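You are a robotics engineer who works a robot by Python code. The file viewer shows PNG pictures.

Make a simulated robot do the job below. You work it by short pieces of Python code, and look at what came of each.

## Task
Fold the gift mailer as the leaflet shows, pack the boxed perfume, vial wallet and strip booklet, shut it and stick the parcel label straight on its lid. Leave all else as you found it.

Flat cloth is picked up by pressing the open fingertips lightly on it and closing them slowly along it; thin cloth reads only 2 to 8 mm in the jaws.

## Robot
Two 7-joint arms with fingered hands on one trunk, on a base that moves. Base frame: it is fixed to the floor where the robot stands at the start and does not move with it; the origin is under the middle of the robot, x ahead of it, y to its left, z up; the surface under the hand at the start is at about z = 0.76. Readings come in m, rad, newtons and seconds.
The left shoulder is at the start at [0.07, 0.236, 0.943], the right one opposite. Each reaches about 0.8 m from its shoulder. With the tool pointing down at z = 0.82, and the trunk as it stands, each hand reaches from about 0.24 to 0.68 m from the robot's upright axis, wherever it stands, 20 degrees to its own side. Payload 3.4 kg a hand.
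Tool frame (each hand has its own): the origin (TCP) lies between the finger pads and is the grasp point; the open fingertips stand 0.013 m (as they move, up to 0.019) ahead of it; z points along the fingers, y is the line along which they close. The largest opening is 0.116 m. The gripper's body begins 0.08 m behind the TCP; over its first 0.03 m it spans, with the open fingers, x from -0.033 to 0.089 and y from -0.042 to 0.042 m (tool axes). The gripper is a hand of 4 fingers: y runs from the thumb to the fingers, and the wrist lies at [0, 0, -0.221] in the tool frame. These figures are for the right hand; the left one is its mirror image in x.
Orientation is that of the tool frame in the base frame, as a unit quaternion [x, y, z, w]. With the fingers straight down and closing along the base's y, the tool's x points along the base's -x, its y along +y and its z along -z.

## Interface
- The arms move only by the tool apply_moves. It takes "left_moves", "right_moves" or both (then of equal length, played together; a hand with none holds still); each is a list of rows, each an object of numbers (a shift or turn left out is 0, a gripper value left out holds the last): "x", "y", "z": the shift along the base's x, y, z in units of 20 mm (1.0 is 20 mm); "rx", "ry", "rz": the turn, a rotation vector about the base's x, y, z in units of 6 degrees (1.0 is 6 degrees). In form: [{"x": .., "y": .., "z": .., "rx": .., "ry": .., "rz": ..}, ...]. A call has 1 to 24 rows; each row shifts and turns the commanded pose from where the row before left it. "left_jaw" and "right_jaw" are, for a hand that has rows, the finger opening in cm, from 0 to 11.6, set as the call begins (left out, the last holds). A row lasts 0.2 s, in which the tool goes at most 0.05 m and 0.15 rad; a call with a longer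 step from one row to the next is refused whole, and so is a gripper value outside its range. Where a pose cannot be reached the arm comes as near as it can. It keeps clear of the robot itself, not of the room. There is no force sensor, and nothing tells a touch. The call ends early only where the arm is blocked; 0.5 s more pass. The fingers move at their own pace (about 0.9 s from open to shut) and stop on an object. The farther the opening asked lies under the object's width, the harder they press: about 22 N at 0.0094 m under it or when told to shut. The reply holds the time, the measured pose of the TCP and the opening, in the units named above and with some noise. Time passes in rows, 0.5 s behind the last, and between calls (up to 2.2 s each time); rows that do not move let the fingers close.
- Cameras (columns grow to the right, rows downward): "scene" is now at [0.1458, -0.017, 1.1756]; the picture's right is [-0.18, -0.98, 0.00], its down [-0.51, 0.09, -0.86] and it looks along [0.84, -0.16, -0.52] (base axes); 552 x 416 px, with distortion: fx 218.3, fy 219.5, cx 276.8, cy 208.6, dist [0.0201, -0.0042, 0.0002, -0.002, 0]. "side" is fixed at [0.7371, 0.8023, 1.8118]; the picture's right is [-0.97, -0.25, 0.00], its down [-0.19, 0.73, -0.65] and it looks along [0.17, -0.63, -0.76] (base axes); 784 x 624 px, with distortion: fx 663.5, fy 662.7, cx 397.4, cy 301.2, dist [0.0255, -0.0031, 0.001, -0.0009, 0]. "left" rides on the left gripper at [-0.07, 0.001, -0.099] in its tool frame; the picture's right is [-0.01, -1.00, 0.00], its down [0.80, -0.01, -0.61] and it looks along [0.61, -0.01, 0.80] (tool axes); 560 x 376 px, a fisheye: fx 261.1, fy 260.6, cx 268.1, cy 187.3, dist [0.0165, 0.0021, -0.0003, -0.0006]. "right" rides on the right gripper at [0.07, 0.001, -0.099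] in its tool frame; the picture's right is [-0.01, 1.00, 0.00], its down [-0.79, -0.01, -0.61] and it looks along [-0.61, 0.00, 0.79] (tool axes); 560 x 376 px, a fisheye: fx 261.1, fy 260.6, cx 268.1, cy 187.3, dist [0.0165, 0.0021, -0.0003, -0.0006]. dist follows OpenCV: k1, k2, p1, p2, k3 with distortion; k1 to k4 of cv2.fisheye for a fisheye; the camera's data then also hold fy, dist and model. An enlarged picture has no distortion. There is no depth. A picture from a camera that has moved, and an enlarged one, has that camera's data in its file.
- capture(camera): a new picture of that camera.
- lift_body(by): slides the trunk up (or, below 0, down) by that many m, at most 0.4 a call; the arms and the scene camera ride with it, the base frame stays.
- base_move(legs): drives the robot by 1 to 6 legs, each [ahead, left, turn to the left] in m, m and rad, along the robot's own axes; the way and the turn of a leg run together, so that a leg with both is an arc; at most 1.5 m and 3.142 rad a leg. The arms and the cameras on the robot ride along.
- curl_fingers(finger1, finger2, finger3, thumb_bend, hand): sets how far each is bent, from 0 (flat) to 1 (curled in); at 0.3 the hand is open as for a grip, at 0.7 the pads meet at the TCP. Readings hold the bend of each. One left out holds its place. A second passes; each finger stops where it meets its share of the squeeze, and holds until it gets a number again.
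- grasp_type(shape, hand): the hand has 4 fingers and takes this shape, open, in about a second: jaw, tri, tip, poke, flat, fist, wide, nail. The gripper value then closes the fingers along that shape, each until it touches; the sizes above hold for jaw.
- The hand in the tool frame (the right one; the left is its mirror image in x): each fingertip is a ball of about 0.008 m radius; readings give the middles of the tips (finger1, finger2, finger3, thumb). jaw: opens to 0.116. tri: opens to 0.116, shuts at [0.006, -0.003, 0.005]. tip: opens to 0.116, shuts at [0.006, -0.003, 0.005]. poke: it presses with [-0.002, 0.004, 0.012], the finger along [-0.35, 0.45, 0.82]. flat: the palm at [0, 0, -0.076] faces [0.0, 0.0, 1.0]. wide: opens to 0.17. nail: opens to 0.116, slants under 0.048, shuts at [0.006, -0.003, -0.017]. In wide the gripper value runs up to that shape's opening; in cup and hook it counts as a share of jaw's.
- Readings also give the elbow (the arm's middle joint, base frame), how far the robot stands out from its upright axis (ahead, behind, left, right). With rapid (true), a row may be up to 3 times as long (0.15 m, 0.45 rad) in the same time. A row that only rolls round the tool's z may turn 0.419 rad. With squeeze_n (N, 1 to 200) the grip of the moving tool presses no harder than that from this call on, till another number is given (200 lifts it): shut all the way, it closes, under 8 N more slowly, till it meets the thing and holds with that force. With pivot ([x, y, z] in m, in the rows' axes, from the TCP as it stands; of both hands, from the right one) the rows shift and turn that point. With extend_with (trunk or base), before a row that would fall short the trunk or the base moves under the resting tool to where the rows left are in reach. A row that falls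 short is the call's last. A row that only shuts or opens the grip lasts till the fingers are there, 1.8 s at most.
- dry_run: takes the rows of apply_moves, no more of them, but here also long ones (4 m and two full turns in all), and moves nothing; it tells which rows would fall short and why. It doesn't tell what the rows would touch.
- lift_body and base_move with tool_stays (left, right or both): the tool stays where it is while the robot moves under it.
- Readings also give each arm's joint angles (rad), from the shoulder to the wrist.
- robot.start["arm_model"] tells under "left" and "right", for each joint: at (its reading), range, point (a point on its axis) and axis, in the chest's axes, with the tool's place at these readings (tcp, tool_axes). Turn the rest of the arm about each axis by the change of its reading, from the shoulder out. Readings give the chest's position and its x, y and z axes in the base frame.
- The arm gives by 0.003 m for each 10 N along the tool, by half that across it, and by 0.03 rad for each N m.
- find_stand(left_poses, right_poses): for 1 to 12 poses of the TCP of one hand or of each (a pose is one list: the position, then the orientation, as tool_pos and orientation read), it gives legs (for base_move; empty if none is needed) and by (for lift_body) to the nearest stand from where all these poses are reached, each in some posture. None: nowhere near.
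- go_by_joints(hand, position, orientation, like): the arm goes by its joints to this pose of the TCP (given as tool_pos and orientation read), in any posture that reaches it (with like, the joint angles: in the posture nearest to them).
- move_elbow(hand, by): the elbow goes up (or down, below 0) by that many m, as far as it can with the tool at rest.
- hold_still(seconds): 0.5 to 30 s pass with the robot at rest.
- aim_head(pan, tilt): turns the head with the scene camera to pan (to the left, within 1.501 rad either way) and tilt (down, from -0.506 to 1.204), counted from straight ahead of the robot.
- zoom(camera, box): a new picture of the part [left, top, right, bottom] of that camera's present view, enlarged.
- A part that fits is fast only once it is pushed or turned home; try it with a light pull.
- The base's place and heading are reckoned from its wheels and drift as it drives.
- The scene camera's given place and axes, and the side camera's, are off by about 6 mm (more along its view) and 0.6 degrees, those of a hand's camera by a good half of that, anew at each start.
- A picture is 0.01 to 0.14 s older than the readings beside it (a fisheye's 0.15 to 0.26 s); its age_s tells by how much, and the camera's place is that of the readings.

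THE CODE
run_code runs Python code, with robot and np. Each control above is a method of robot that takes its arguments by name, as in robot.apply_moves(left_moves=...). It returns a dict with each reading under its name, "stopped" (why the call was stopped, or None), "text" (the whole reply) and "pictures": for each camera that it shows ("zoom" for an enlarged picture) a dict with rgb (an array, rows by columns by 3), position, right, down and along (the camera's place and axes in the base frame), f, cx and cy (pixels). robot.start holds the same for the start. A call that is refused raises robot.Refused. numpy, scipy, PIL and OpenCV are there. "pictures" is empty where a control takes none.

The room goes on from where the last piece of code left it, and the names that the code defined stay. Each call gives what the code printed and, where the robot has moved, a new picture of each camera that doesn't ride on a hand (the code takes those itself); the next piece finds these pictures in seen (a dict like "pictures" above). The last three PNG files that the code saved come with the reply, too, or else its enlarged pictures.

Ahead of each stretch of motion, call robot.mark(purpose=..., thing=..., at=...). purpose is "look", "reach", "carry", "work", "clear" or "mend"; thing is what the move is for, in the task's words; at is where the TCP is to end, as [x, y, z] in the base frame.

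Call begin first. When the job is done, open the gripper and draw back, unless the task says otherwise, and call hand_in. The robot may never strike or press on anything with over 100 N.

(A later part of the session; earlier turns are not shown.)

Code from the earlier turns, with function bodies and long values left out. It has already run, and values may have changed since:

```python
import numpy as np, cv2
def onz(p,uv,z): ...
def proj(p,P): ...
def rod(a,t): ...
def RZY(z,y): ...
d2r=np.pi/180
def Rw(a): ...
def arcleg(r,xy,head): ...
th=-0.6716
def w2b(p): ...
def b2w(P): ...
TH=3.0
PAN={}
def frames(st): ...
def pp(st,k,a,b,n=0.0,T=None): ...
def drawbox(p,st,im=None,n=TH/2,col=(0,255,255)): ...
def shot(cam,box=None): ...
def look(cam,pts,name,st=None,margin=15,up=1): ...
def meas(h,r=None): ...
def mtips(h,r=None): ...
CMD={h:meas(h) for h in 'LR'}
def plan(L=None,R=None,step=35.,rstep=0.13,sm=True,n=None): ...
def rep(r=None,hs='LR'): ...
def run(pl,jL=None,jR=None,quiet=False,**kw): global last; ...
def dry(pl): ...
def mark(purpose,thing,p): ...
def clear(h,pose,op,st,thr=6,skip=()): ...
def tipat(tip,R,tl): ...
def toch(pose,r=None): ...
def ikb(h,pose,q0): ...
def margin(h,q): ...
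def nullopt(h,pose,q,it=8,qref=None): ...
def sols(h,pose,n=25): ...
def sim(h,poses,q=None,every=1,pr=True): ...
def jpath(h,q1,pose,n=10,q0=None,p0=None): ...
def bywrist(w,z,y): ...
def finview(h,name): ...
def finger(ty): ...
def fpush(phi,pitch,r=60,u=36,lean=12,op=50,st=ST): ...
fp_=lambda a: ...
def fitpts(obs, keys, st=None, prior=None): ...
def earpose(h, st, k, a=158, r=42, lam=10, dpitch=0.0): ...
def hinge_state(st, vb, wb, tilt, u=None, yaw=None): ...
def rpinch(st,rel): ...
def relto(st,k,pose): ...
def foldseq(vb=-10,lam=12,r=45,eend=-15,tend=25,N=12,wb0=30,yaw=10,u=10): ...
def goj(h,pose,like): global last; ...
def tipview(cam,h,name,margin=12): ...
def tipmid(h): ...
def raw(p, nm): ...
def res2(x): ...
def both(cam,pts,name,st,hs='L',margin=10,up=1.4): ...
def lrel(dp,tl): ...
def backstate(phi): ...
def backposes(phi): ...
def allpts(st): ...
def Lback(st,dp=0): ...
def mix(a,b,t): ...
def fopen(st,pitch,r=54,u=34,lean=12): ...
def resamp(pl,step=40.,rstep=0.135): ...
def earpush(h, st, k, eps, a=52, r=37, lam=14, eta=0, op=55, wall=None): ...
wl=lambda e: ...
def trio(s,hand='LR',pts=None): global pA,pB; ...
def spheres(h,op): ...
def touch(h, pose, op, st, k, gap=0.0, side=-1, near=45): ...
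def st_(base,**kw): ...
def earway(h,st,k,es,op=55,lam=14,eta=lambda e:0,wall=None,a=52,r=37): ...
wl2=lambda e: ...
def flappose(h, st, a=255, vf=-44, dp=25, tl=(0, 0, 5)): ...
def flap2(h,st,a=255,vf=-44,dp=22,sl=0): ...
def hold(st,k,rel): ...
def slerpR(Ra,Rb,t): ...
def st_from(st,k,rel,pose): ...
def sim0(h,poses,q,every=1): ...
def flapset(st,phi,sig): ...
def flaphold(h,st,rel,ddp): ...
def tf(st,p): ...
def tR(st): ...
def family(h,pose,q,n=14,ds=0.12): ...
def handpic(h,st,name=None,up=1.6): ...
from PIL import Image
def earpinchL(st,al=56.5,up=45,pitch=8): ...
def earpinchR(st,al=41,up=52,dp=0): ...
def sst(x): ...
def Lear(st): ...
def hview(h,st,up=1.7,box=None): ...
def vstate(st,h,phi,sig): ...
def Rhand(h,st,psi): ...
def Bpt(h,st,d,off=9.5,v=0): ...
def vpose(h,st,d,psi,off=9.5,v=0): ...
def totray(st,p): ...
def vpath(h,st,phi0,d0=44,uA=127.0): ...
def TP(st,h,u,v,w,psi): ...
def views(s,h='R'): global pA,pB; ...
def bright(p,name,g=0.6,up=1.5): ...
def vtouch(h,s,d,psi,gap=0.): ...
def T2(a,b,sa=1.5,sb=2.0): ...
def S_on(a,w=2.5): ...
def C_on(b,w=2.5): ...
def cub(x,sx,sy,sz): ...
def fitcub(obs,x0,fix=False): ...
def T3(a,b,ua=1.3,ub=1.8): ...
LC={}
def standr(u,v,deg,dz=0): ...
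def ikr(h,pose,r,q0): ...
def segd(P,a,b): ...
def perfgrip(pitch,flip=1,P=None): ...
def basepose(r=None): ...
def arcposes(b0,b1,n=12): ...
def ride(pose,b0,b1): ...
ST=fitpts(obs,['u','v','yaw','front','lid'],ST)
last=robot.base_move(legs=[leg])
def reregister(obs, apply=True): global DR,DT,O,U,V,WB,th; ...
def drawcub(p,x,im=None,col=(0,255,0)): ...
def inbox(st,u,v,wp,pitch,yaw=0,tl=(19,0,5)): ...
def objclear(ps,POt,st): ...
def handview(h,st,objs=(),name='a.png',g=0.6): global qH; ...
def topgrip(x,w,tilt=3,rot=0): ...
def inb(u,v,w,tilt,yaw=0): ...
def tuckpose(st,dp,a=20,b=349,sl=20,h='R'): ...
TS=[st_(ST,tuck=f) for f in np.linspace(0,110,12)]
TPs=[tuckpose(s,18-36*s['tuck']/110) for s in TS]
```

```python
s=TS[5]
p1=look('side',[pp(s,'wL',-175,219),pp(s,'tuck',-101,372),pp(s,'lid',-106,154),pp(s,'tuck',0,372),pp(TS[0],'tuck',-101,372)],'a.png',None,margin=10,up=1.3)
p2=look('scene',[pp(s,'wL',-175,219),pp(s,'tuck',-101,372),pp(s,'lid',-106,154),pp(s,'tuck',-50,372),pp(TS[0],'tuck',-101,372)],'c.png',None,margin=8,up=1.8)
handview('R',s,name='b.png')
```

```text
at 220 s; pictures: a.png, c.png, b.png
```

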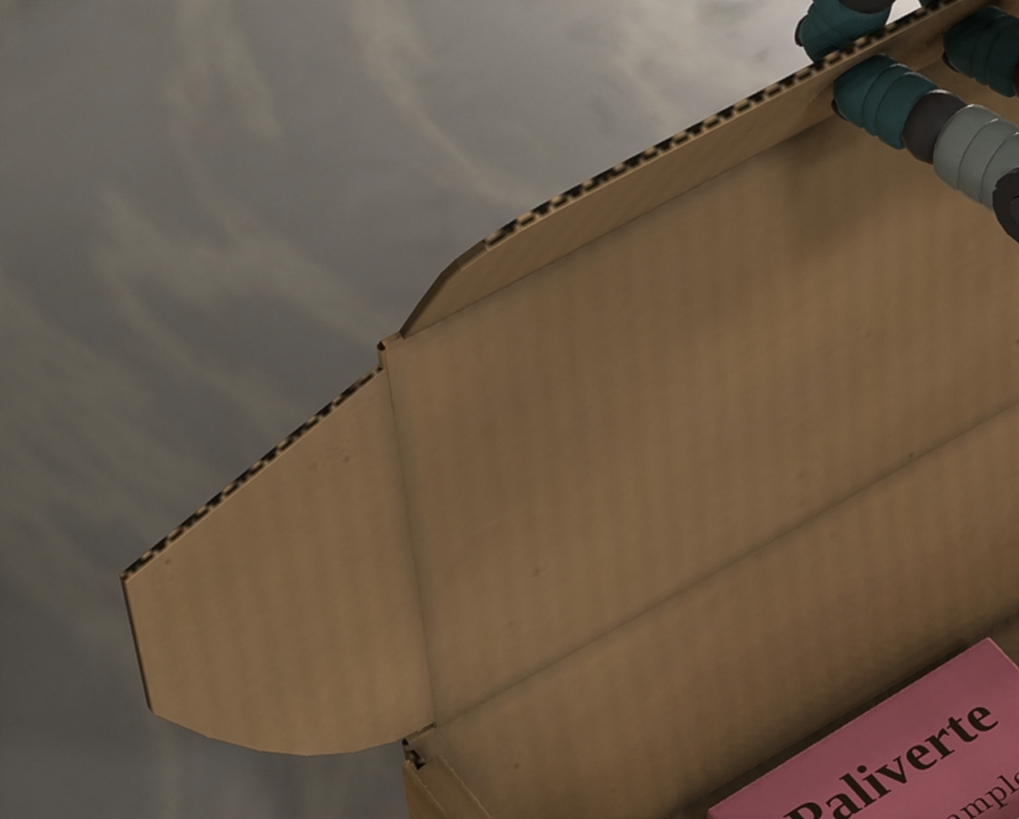

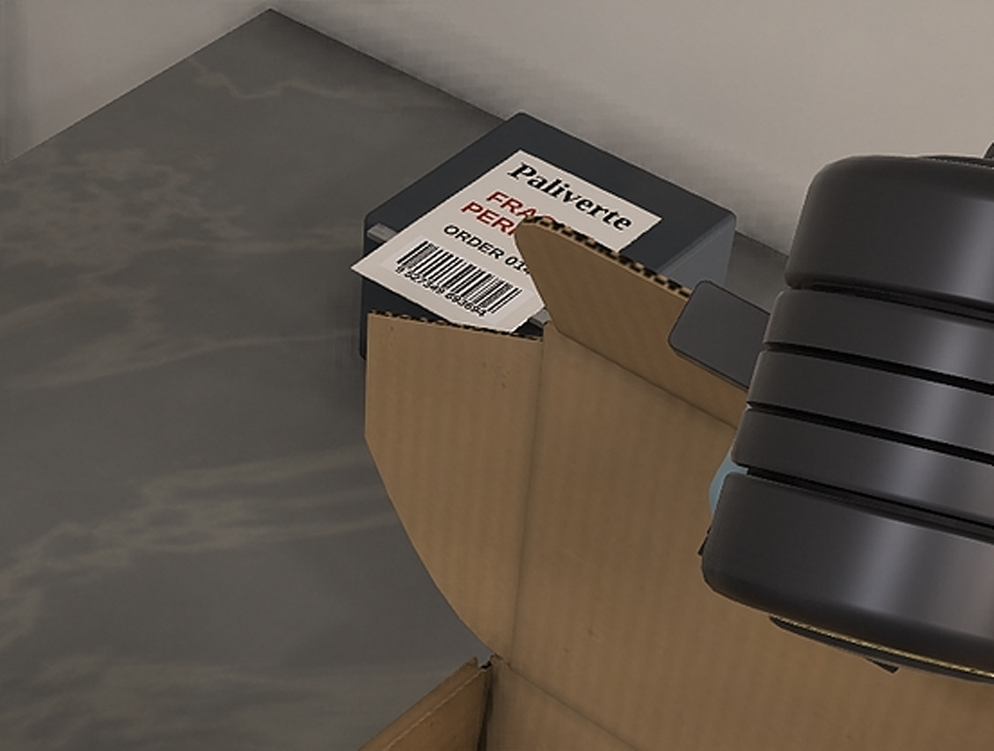

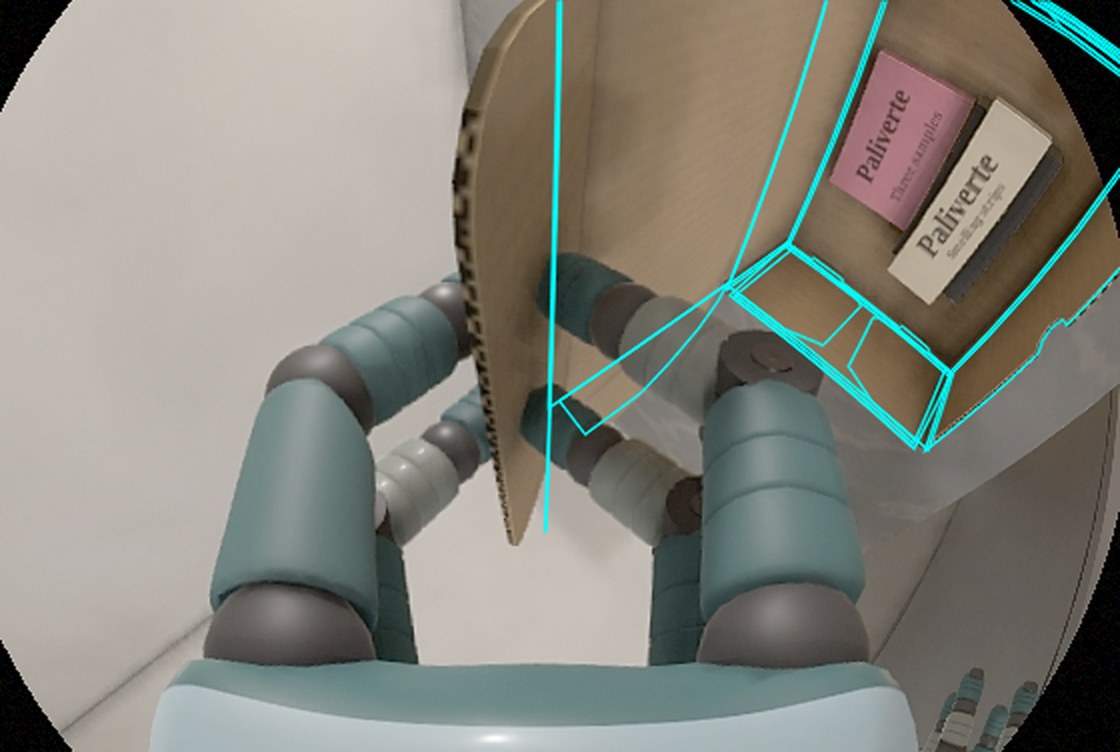

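```python
n=TH/2
s1=fitpts([(p1,(386,347),'lid',-106,300,n),(p1,(126,580),'wL',-175,269,n),(p1,(152,711),'wL',-175,219,n),(p1,(489,247),'tuck',-81,372,n),
 (p2,(543,323),'lid',-106,300,n),(p2,(369,317),'wL',-175,269,n),(p2,(365,435),'wL',-175,219,n),(p2,(533,222),'tuck',-81,372,n)],['lid','tuck','wL'],TS[5])
Rt,t=frames(s1)['tuck']
print(mtips('R'))
for k,v in (mtips('R').items() if isinstance(mtips('R'),dict) else enumerate(mtips('R'))): print(k,((np.array(v)-t)@Rt).round(1))
print(last['text'][:900])
```

```text
{'lid': 3.4, 'tuck': 32.6, 'wL': -2.2} res [-1.8  1.  -2.   0.6 -0.6  1.9 12.4 -5.6 -1.  -2.4 -1.4 -4.4 -2.3 -2.   4.1  1.1]
[[102.7101 105.4042 260.1108]
 [ 67.4519  99.3748 273.2756]
 [ 66.5334 108.3745 281.0508]
 [101.0209 115.2447 269.5559]]
0 [ 39.  341.5   6.4]
1 [  3.8 355.9   4.6]
2 [  2.9 357.7  -7.1]
3 [ 37.3 344.3  -7. ]
clock: 220.3
left_tool_pos: [0.8382, 0.4201, 0.906]
left_orientation: [0.99, -0.03, 0.084, 0.106]
left_width: 0.064
left_shape: jaw
left_bend: [0.48, 0.48, 0.48, 0.48]
left_fingertips: [[-0.0184, 0.0404, 0.005], [0.019, 0.0396, 0.0046], [0.0197, -0.0397, 0.0042], [-0.0188, -0.0396, 0.0049]]
left_joint angles: [1.239, 1.237, -1.389, 2.094, 1.421, -1.241, -0.735]
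left_elbow: [0.5903, 0.685, 1.143]
right_tool_pos: [0.9543, 0.0861, 1.0273]
right_orientation: [-0.457, 0.778, -0.289, 0.319]
right_width: 0.0008
right_shape: jaw
right_bend: [0.71, 0.73, 0.69, 0.71]
right_fingertips: [[0.0185, 0.007, 0.0027], [-0.0192, 0.0014, 0.0023], [-0.0196, -0.0104, 0.004], [0.0172, -0.0066, 0.0042]]
right_joint angles: [1.47, 0.572, -1.496, 1.957, 0.607, -1.576, -1.326]
right_elbow: [0.6844, -0.1658, 1.1548]
right joints allow a turn about the tool's z of: [5.061, -2.269]
trunk travel left (down, up): [-0.6
at 220 s; pictures: none, as the robot has not moved
```

```python
run(resamp({'R':TPs[6:]},rstep=0.11))
s=TS[-1]
trio(s,'R')
handview('R',s,name='b.png')
```

```text
R pos [ 86.   88.9 219.2] err [ 0.7 -0.9  4.5] rot [ 0.8 -0.6 -0.1] w 0.0007 q [ 1.39  0.34 -2.02  1.84 -0.17 -1.84 -1.12] el [392.  27. 357.]
at 222 s; pictures: scene, side, a.png, c.png, b.png
```

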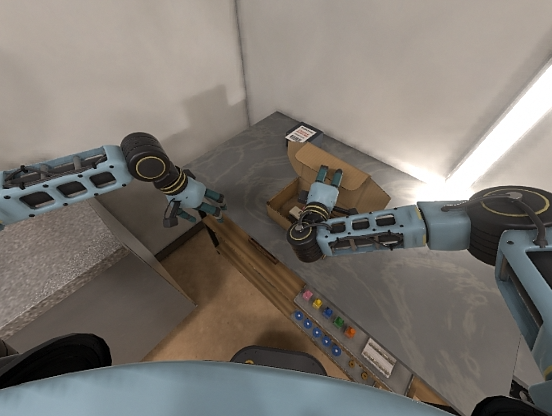

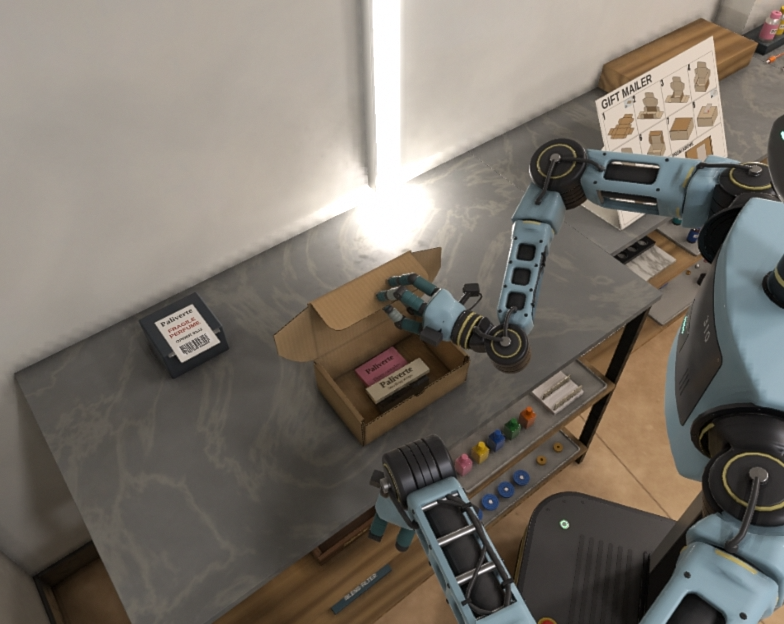

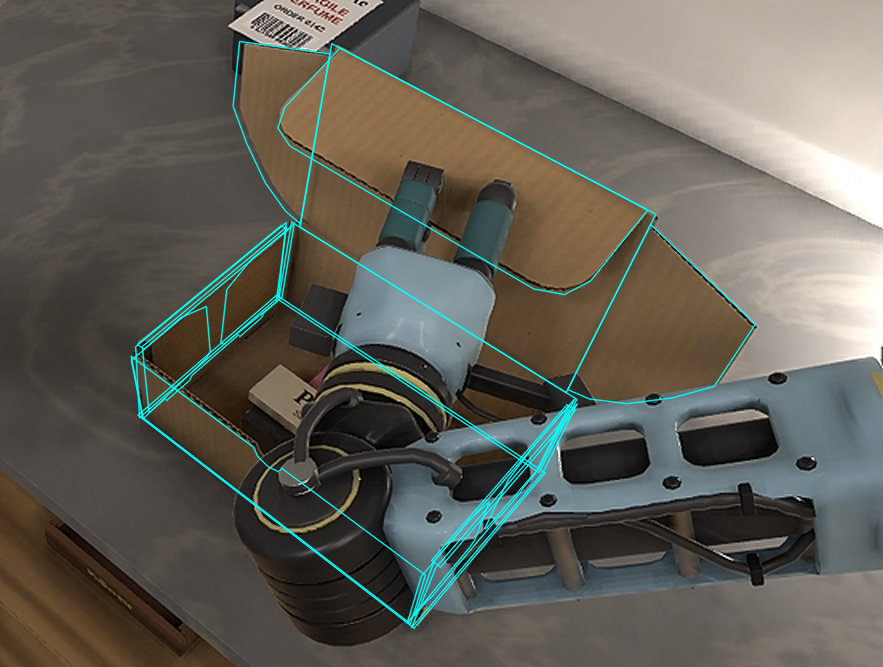

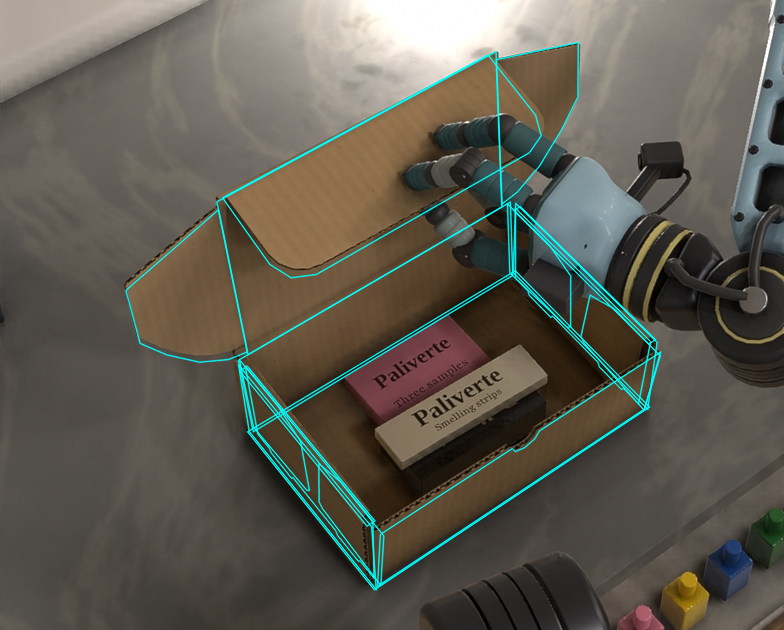

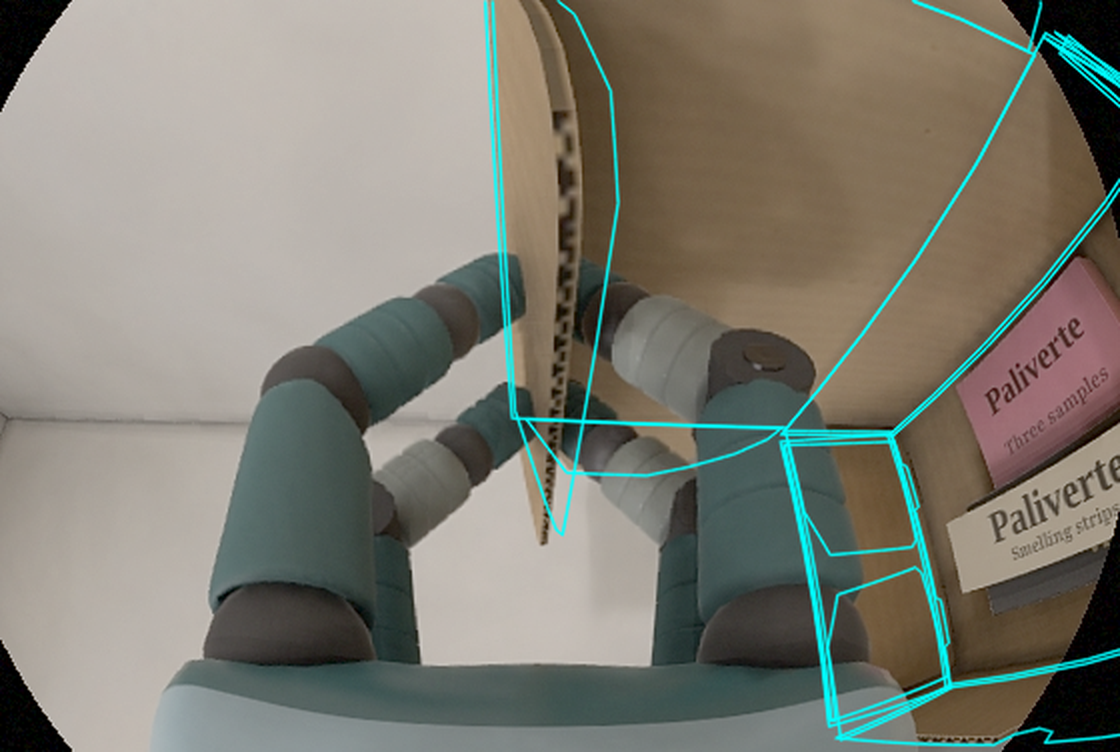

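```python
def wingpose(st,h,dp=0,d=40,s=100,pit=45,back=0):
    sg=1 if h=='R' else -1
    Rt,t=frames(st)['w'+h]; c,sn=np.cos(pit*d2r),np.sin(pit*d2r)
    z=np.array([-sg*c,-sn,0]); R0=RZY(z,[0,0,1])
    R=Rt@rod(np.array([0,-sg,0.]),dp*d2r)@R0
    p,R=tipat(Rt@np.array([sg*(106+d),154+s,0])+t,R,(0,0,5))
    return p-R[:,2]*back,R
ST=st_(ST,tuck=55.)
for h in 'LR':
    p,R=wingpose(ST,h); print(h,p.round(1),R.round(2))
S_=lambda t: st_(ST,tuck=float(t))
A1=tuckpose(S_(92),-10,b=351); A2=tuckpose(S_(74),-2,b=358); A3=tuckpose(S_(64),2,a=35,b=398)
PKR=(np.array([190,38,280.]),slerpR(A3[1],wingpose(ST,'R')[1],0.55))
pl=plan(R=[A1,A2,A3,PKR],step=32,rstep=0.11)
for ps in pl['R']: print(ps[0].round(0),[clear('R',ps,42,S_(t),8) for t in (50,62)])
d=dry(pl); Q=sim('R',pl['R'],every=4)
b0=basepose(); b1=((60,-440),0.)
print(b0)
for b in arcposes(b0,b1,8):
    r=ride(PKR,b0,b); l=ride(CMD['L'],b0,b)
    print(np.round(b[0]),round(b[1]),r[0].round(0),clear('R',r,42,ST,35),l[0].round(0),clear('L',l,64,ST,50))
```

```text
L [-85.8 139.2 185.6] [[ 0.71 -0.    0.71]
 [ 0.05 -1.   -0.05]
 [ 0.71  0.07 -0.71]]
R [213.3 138.2 185.6] [[ 0.71 -0.   -0.71]
 [-0.05 -1.   -0.05]
 [-0.71  0.07 -0.71]]
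[ 85.  88. 224.] [{'tuck': (1.5, 'tip')}, {'tuck': (-8.9, 'fing')}]
[ 85.  85. 234.] [{'tuck': (-4.9, 'tip')}, {'tuck': (-7.8, 'tip')}]
[ 86.  82. 246.] [{'tuck': (-7.5, 'tip')}, {'tuck': (1.5, 'tip')}]
[ 93.  67. 265.] [{'tuck': (-0.9, 'tip')}, {}]
[107.  56. 275.] [{}, {}]
[121.  51. 278.] [{}, {}]
[135.  47. 279.] [{}, {}]
[149.  45. 280.] [{}, {}]
[162.  43. 280.] [{}, {}]
[176.  40. 280.] [{}, {}]
[190.  38. 280.] [{}, {}]
dry 11 every row is in reach
right fingertips at the last pose, as now bent (base frame): [[0.831, 0.034, 1.021], [0.844, 0.064, 1.039], [0.852, 0.056, 1.046], [0.841, 0.027, 1.026]]
0 [ 1.38  0.38 -1.91  1.89 -0.09 -1.8  -1.15] m 0.21 el [406.  28. 359.] 
4 [ 1.42  0.54 -1.57  2.16  0.35 -1.79 -1.23] m 0.22 el [443.  42. 383.] 
8 [ 1.4   0.92 -1.37  2.39  0.75 -1.49 -1.19] m 0.12 el [548.  41. 394.] 
10 [ 1.37  1.15 -1.27  2.45  0.99 -1.27 -1.25] m 0.07 el [606.  22. 401.] 
(array([ 338.3115, -415.1873]), np.float64(35.22941418171349))
[ 338. -415.] 35 [190.  38. 280.] {'tuck': (33.2, 'nail')} [-105. -191.  150.] {}
[ 305. -428.] 31 [192.  36. 280.] {} [-119. -170.  150.] {}
[ 271. -437.] 26 [194.  33. 280.] {} [-133. -148.  150.] {}
[ 236. -445.] 22 [195.  30. 280.] {} [-144. -125.  150.] {}
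[ 201. -449.] 18 [197.  28. 280.] {} [-153. -101.  150.] {}
[ 166. -451.] 13 [198.  25. 280.] {} [-161.  -77.  150.] {}
[ 130. -450.] 9 [199.  22. 280.] {} [-167.  -52.  150.] {}
[  95. -446.] 4 [200.  19. 280.] {} [-171.  -27.  150.] {}
[  60. -440.] 0 [200.  16. 280.] {} [-173.   -1.  150.] {}
at 222 s; pictures: scene, side
```

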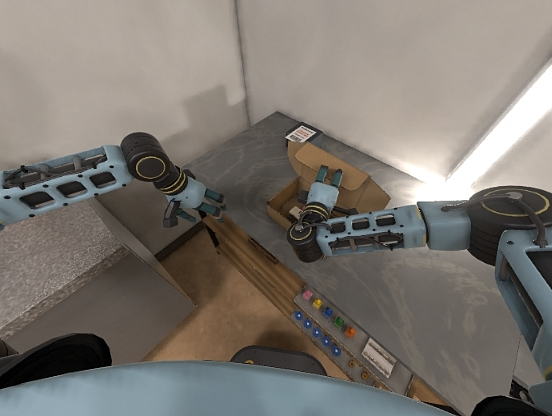

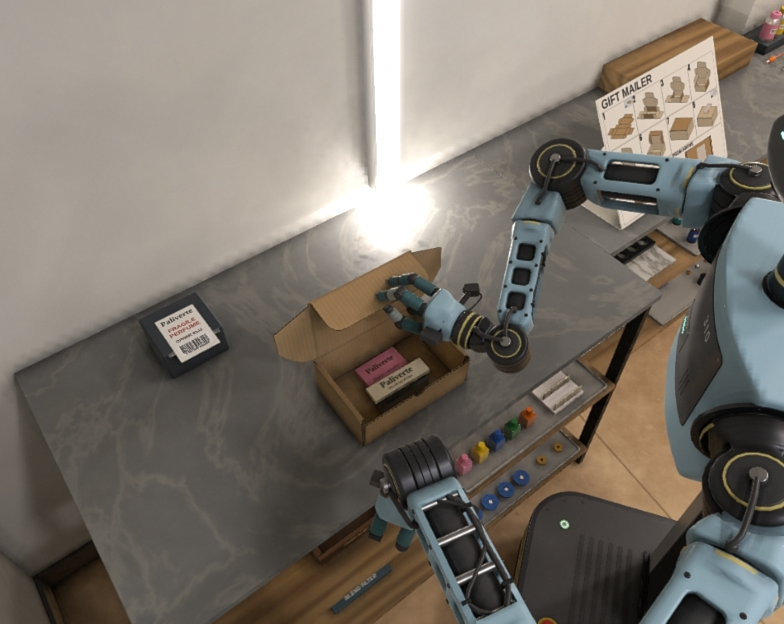

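```python
A1=tuckpose(S_(90),-10,b=350); A2=tuckpose(S_(69),-2,b=356); A3=tuckpose(S_(61),2,a=33,b=398)
PKR=(np.array([152,35,282.]),slerpR(A3[1],wingpose(ST,'R')[1],0.45))
pl=plan(R=[A1,A2,A3,PKR],step=28,rstep=0.10)
d=dry(pl); Q=sim('R',pl['R'],every=40)
assert 'every row' in d['text']
mark('clear','gift mailer tuck flap',PKR[0])
run(pl,jR=4.2)
trio(ST,'R')
```

```text
dry 11 every row is in reach
right fingertips at the last pose, as now bent (base frame): [[0.852, 0.064, 1.024], [0.865, 0.096, 1.04], [0.873, 0.088, 1.047], [0.862, 0.058, 1.03]]
0 [ 1.37  0.38 -1.92  1.88 -0.1  -1.79 -1.15] m 0.21 el [405.  28. 359.] 
10 [ 1.41  0.92 -1.33  2.35  0.87 -1.43 -1.2 ] m 0.16 el [547.  42. 396.] 
R pos [152.8  35.7 280.5] err [ 0.8  0.7 -1.5] rot [ 0.2 -0.1  0.3] w 0.0425 q [ 1.39  0.92 -1.29  2.37  0.87 -1.45 -1.21] el [547.  44. 390.]
at 226 s; pictures: scene, side, a.png, c.png, b.png
```

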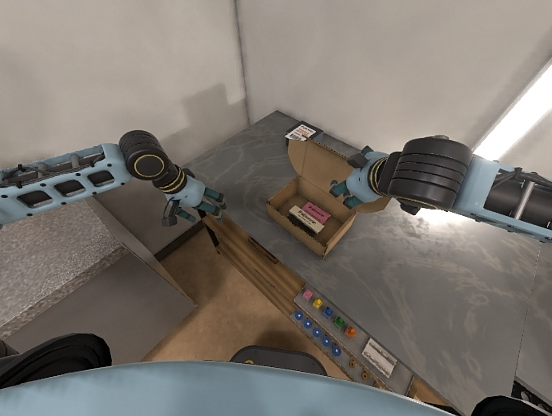

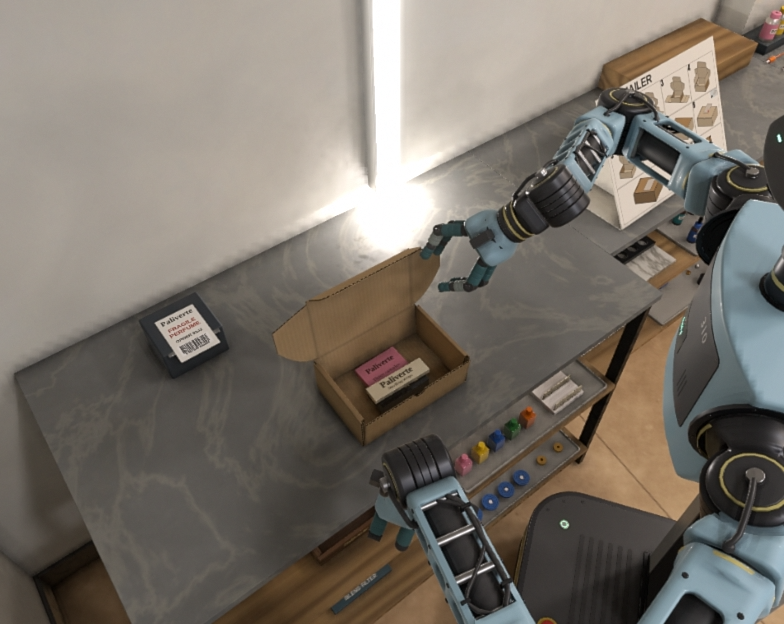

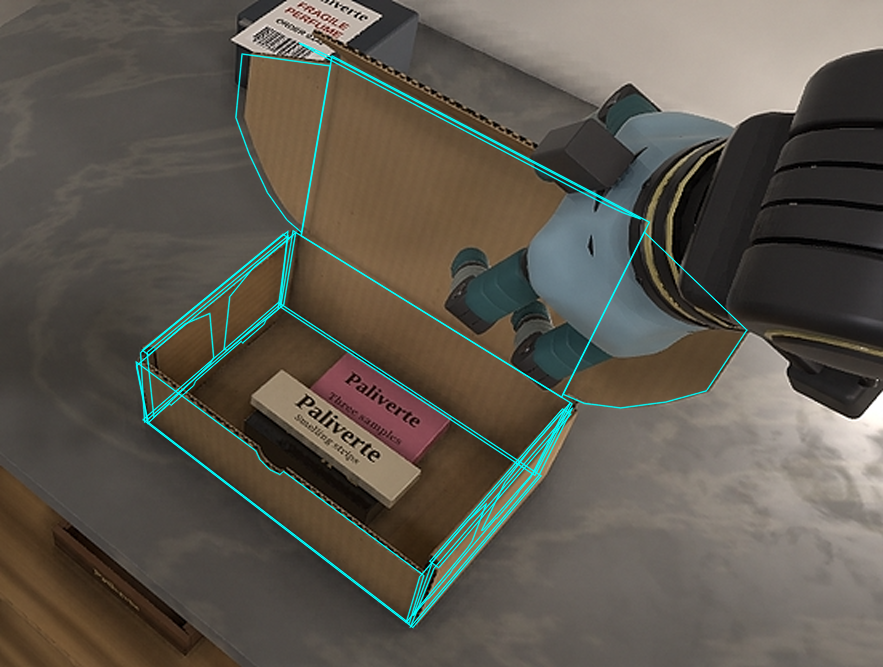

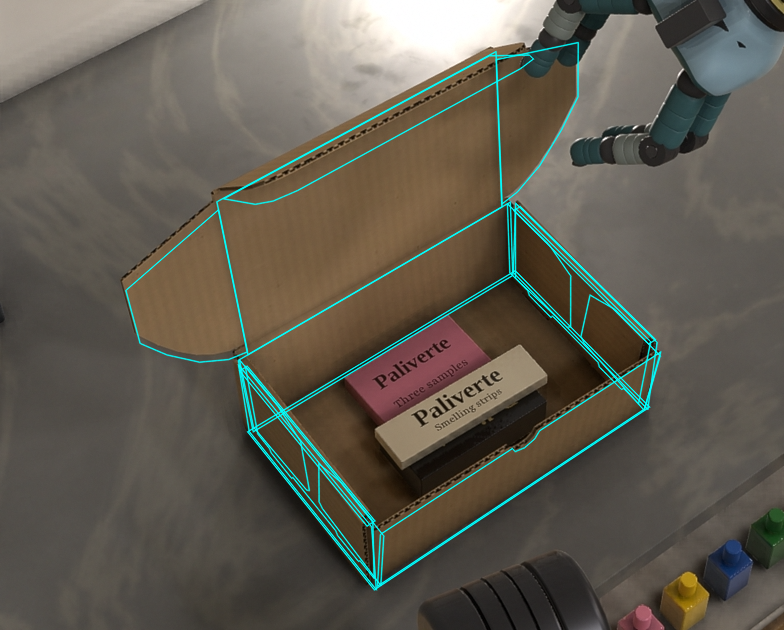

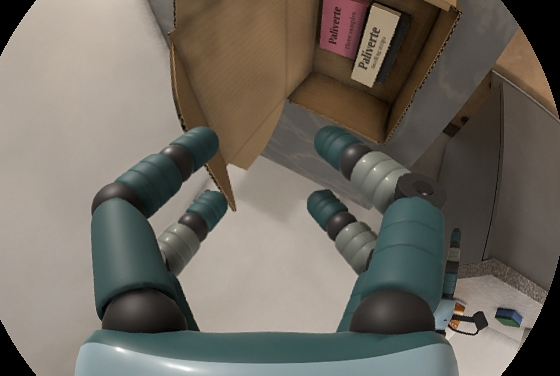

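```python
print(last['text'][900:1700])
p=shot('scene'); im=cv2.resize(p['rgb'],None,fx=2,fy=2,interpolation=cv2.INTER_CUBIC)
def dl(Q,col):
    uv=proj(p,w2b(np.array(Q,float)))*2+.5; cv2.polylines(im,[np.clip(uv*16,-1e6,1e6).astype(np.int32)],False,col,1,cv2.LINE_AA,4)
zf=b2w([0,0,0])[2]; print(zf)
a=np.linspace(0,2*np.pi,60)
dl(np.c_[60+290*np.cos(a),-440+290*np.sin(a),a*0+zf+200],(255,255,0))
dl(np.c_[338+290*np.cos(a),-415+290*np.sin(a),a*0+zf+200],(0,255,0))
for w in (zf,104):
    dl(np.r_[np.linspace([-600,-380,w],[-200,-380,w],10),np.linspace([-200,-380,w],[-200,-800,w],10)],(255,0,0))
Image.fromarray(im).save('a.png')
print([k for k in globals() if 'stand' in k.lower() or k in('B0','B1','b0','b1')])
```

```text
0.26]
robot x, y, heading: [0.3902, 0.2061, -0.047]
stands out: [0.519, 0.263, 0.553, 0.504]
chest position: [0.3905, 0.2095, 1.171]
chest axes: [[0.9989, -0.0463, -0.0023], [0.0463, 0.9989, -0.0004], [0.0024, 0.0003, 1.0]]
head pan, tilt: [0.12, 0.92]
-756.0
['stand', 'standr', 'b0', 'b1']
at 226 s; pictures: a.png
```

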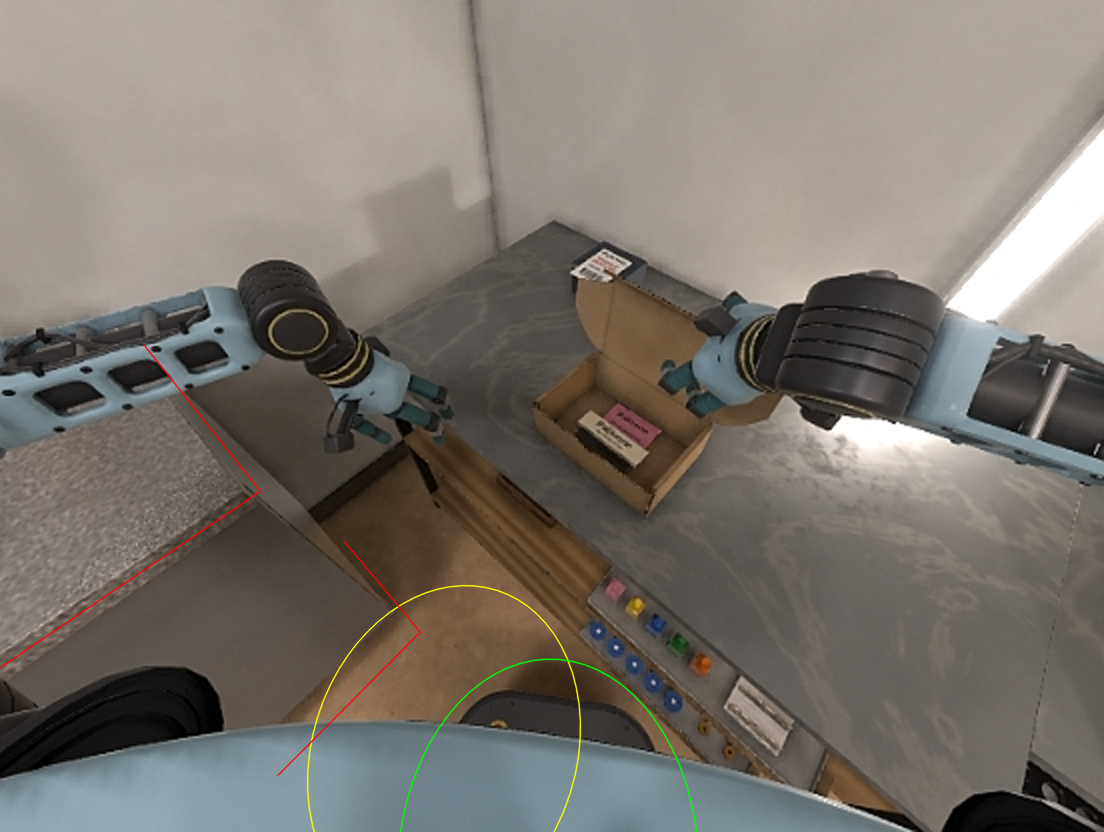

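```python
ps=shot('side',[480,440,784,624]); im=ps['rgb'].copy()
bp,ba=basepose()
for w,col in ((-756+200,(255,255,0)),(-756+250,(0,255,255))):
    Q=np.array([[-220,-263],[-220,220],[220,220],[220,-263],[-220,-263]],float)
    Q=np.concatenate([np.linspace(Q[i],Q[i+1],10) for i in range(4)])
    Q=np.c_[Q,np.zeros(len(Q))]@Rw(ba).T+[bp[0],bp[1],w]
    uv=proj(ps,w2b(Q)); cv2.polylines(im,[np.clip(uv*16,-1e6,1e6).astype(np.int32)],False,col,1,cv2.LINE_AA,4)
Image.fromarray(im).save('a.png')
# front edge of the base top from both cameras
print(b2w(onz(p,[(270,346),(300,352)],0.2)).round(0), b2w(onz(p,[(270,346),(300,352)],0.25)).round(0))
print('cabinet foot',b2w(onz(p,[(196,303),(150,352)],0.0)).round(0))
print(robot.start['text'][:1500])
```

```text
[[ 173. -264. -556.]
 [ 289. -190. -556.]] [[ 177. -267. -506.]
 [ 287. -195. -506.]]
cabinet foot [[-315. -392. -756.]
 [-291. -692. -756.]]
clock: 0.0
left_tool_pos: [0.3741, 0.4202, 0.9148]
left_orientation: [-0.001, 1.0, 0.0, -0.001]
left_width: 0.1158
left_shape: jaw
left_bend: [0.3, 0.3, 0.3, 0.3]
left_fingertips: [[-0.0193, 0.0665, 0.0058], [0.0194, 0.0655, 0.0046], [0.0194, -0.0663, 0.0045], [-0.0195, -0.0658, 0.0056]]
left_joint angles: [0.133, 2.016, 0.175, 1.805, 2.082, -1.751, 1.861]
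left_elbow: [0.0793, 0.482, 1.0673]
right_tool_pos: [0.4636, -0.3387, 0.9835]
right_orientation: [0.0, 1.0, -0.001, -0.001]
right_width: 0.1158
right_shape: jaw
right_bend: [0.3, 0.3, 0.3, 0.3]
right_fingertips: [[0.0192, 0.0664, 0.0047], [-0.0185, 0.0661, 0.0058], [-0.0187, -0.0658, 0.0052], [0.019, -0.066, 0.0046]]
right_joint angles: [2.34, 0.927, -1.833, 1.375, 1.957, -2.011, -1.098]
right_elbow: [0.2091, -0.4408, 1.0702]
trunk travel left (down, up): [-0.45, 0.49]
robot x, y, heading: [0.0027, 0.0002, 0.0]
stands out: [0.512, 0.263, 0.552, 0.505]
chest position: [0.0011, 0.0002, 0.9437]
chest axes: [[1.0, 0.0, -0.002], [0.0, 1.0, -0.0003], [0.002, 0.0003, 1.0]]
head pan, tilt: [-0.183, 0.541]
at 226 s; pictures: a.png
```

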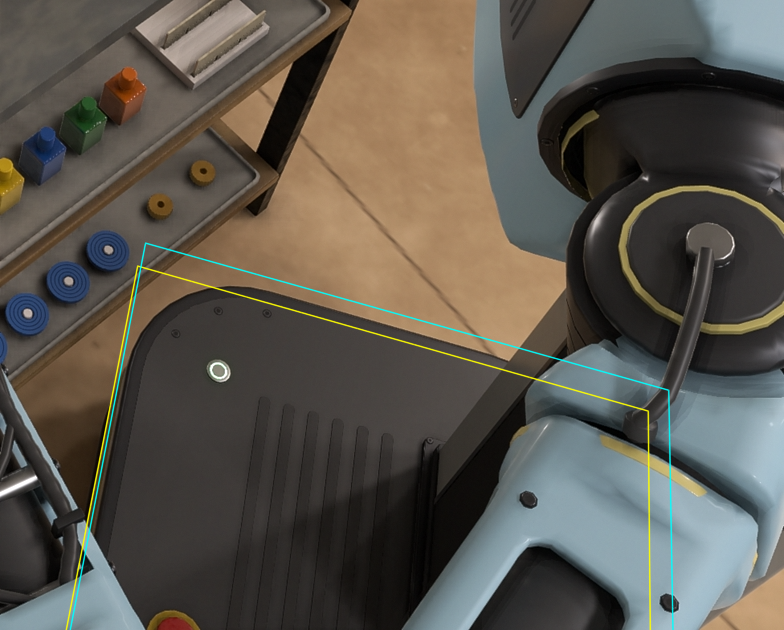

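```python
b0=basepose()
mark('reach','gift mailer lid wings',ride(CMD['R'],b0,b1)[0])
leg=arcleg(last,w2b([60,-440,0]),th); print(leg)
last=robot.base_move(legs=[leg])
for h in 'LR': CMD[h]=meas(h)
rep(); print(basepose())
ST=st_(ST,tuck=50.,lid=-3.)
pA=look('scene',allpts(ST)+[LC['BL'],LC['FL'],LC['BR']] if isinstance(allpts(ST),list) else np.r_[allpts(ST),[LC['BL'],LC['FL'],LC['BR']]],'a.png',ST,up=1.6,margin=8)
```

```text
[0.061536637590007985, 0.27711571143597247, -0.6148692710196842]
L pos [-174.1   -4.1  150. ] err [0. 0. 0.] rot [0. 0. 0.] w 0.064 q [ 1.25  1.24 -1.38  2.1   1.43 -1.25 -0.73] el [-427. -267.  382.]
R pos [167.2  35.9 279.8] err [0. 0. 0.] rot [0. 0. 0.] w 0.0425 q [ 1.38  0.92 -1.29  2.37  0.87 -1.45 -1.21] el [ 497. -185.  389.]
(array([  61.3945, -442.9382]), np.float64(0.6227633558117653))
at 229 s; pictures: scene, side, a.png
```

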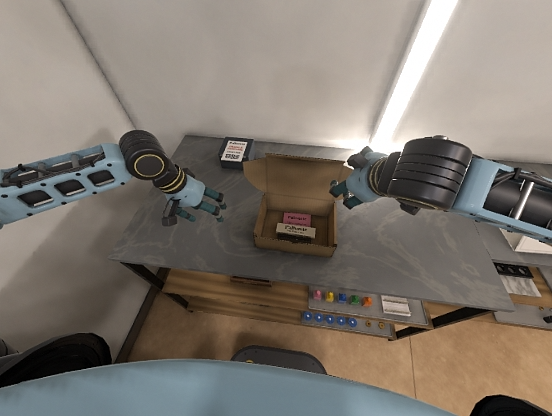

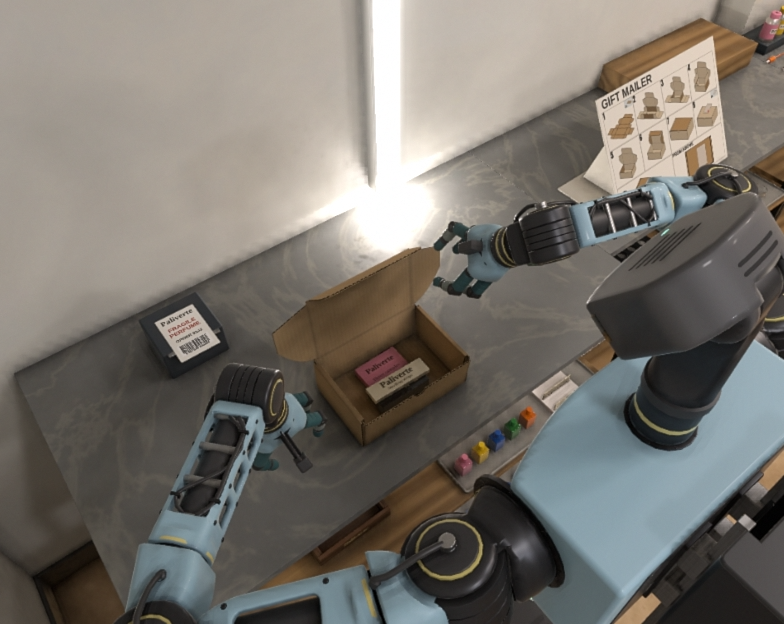

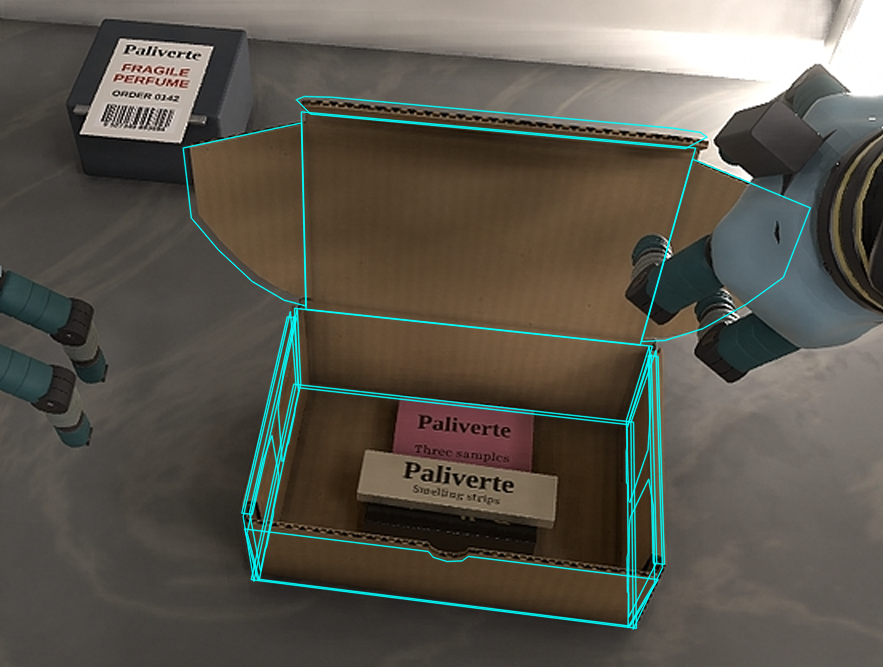

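```python
q1=look('scene',[LC[k] for k in ('BL','BR','FR','FL','disp FL bot','disp FR bot')],'a.png',None,margin=14,up=1.6)
q2=look('scene',allpts(ST),'b.png',None,margin=4,up=2.0)
q3=look('side',allpts(ST),'c.png',None,margin=4,up=1.4)
for k in ('BL','BR','FR','FL'): print(k,proj(q1,w2b(LC[k])).round(1))
```

```text
BL [[365.7 156.7]]
BR [[581.8 175.1]]
FR [[506.7 397.7]]
FL [[273.1 376.4]]
at 229 s; pictures: a.png, b.png, c.png
```

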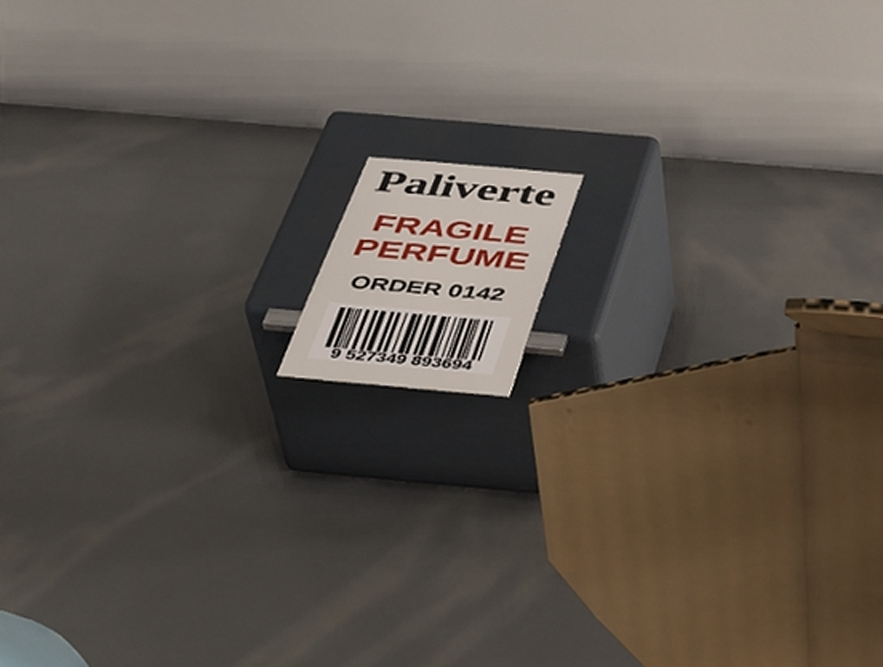

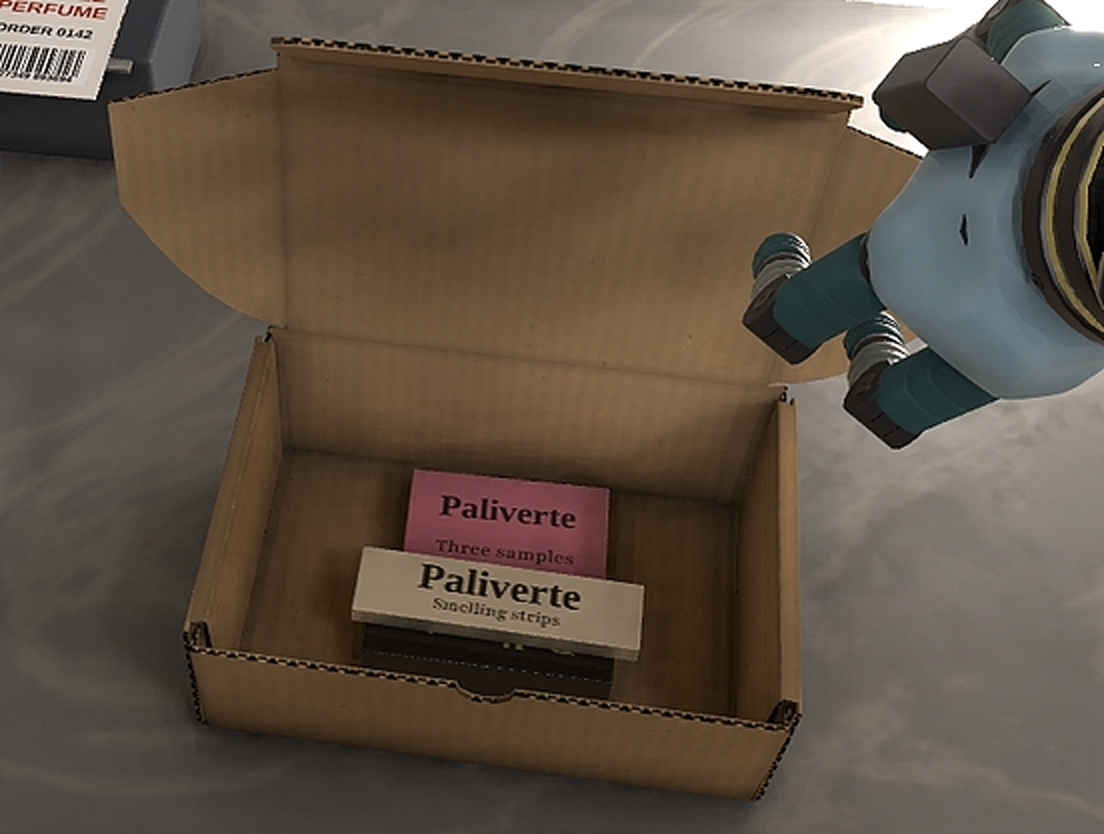

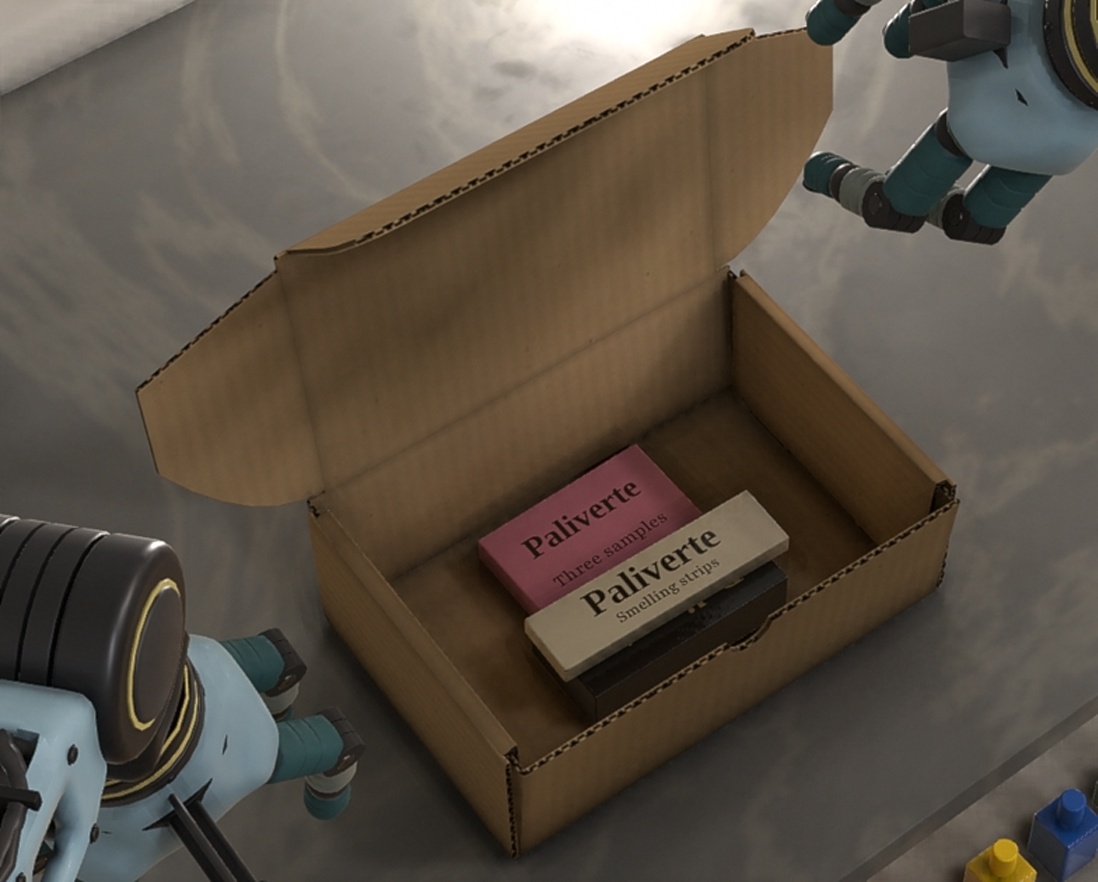

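```python
n=TH/2
# first the state from the fixed side camera alone
s1=fitpts([(q3,(138,391),'wL',-175,269,0),(q3,(158,472),'wL',-175,219,n),(q3,(277,259),'lid',-106,300,0),(q3,(833,110),'wR',175,219,n),
 (q3,(516,856),'base',-117,-75.5,-n),(q3,(940,588),'base',117,-75.5,-n),(q3,(522,772),'front',-113.5,-152.5,0),(q3,(955,503),'front',113.5,-152.5,0),
 (q3,(311,501),'back',-113.5,154,0),(q3,(728,269),'back',113.5,154,0),(q3,(752,33),'tuck',81,372,0)],['u','v','yaw','front','back','lid','wL','wR','tuck'],ST)
obs=[(q1,(367.5,156.5),LC['BL']),(q1,(584.5,174),LC['BR']),(q1,(510.5,397),LC['FR']),(q1,(276,376),LC['FL']),
 (q2,(202,724),pp(s1,'base',-117,-75.5,-n)),(q2,(760,799),pp(s1,'base',117,-75.5,-n)),(q2,(109,102),pp(s1,'wL',-175,269,0)),(q2,(121,202),pp(s1,'wL',-175,219,n)),
 (q2,(188,648),pp(s1,'front',-113.5,-152.5,0)),(q2,(793,728),pp(s1,'front',113.5,-152.5,0)),(q2,(270,328),pp(s1,'back',-113.5,154,0)),(q2,(786,386),pp(s1,'back',113.5,154,0))]
x=reregister(obs,apply=False)
```

```text
{'u': 64.0, 'v': 54.6, 'yaw': -1.4, 'front': 84.8, 'back': 86.5, 'lid': 0.8, 'wL': -2.2, 'wR': -3.0, 'tuck': 44.7} res [-0.2 -0.3  0.6  0.1  2.1  1.4  1.5 -1.8 -1.5  1.2 -0.1 -0.1 -0.1 -0.1  1.3 -0.9 -0.3 -0.3  1.8 -1.4 -5.1  2.4]
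drift [ 1.69  1.01  0.21 -0.05] res [-0.4  0.1 -0.7  0.2 -0.5  0.  -0.3  0.1  0.3 -0.5 -0.8  1.1 -0.2 -0.5 -0.1 -1.2  1.8 -0.6 -0.8  0.3  0.3 -0.5  1.4  1.1 -0.2]
at 229 s; pictures: none, as the robot has not moved
```

```python
x=reregister(obs)
q3=look('side',allpts(ST),None,None,margin=4,up=1.4) if False else q3
ST=st_(s1,tuck=48.)
trio(ST,'LR')
qL=shot('left'); qR=shot('right')
Image.fromarray(np.vstack([drawbox(qL,ST),drawbox(qR,ST)])).resize((840,1128),Image.LANCZOS).save('b.png')
```

```text
drift [ 1.69  1.01  0.21 -0.05] res [-0.4  0.1 -0.7  0.2 -0.5  0.  -0.3  0.1  0.3 -0.5 -0.8  1.1 -0.2 -0.5 -0.1 -1.2  1.8 -0.6 -0.8  0.3  0.3 -0.5  1.4  1.1 -0.2]
at 229 s; pictures: a.png, c.png, b.png
```

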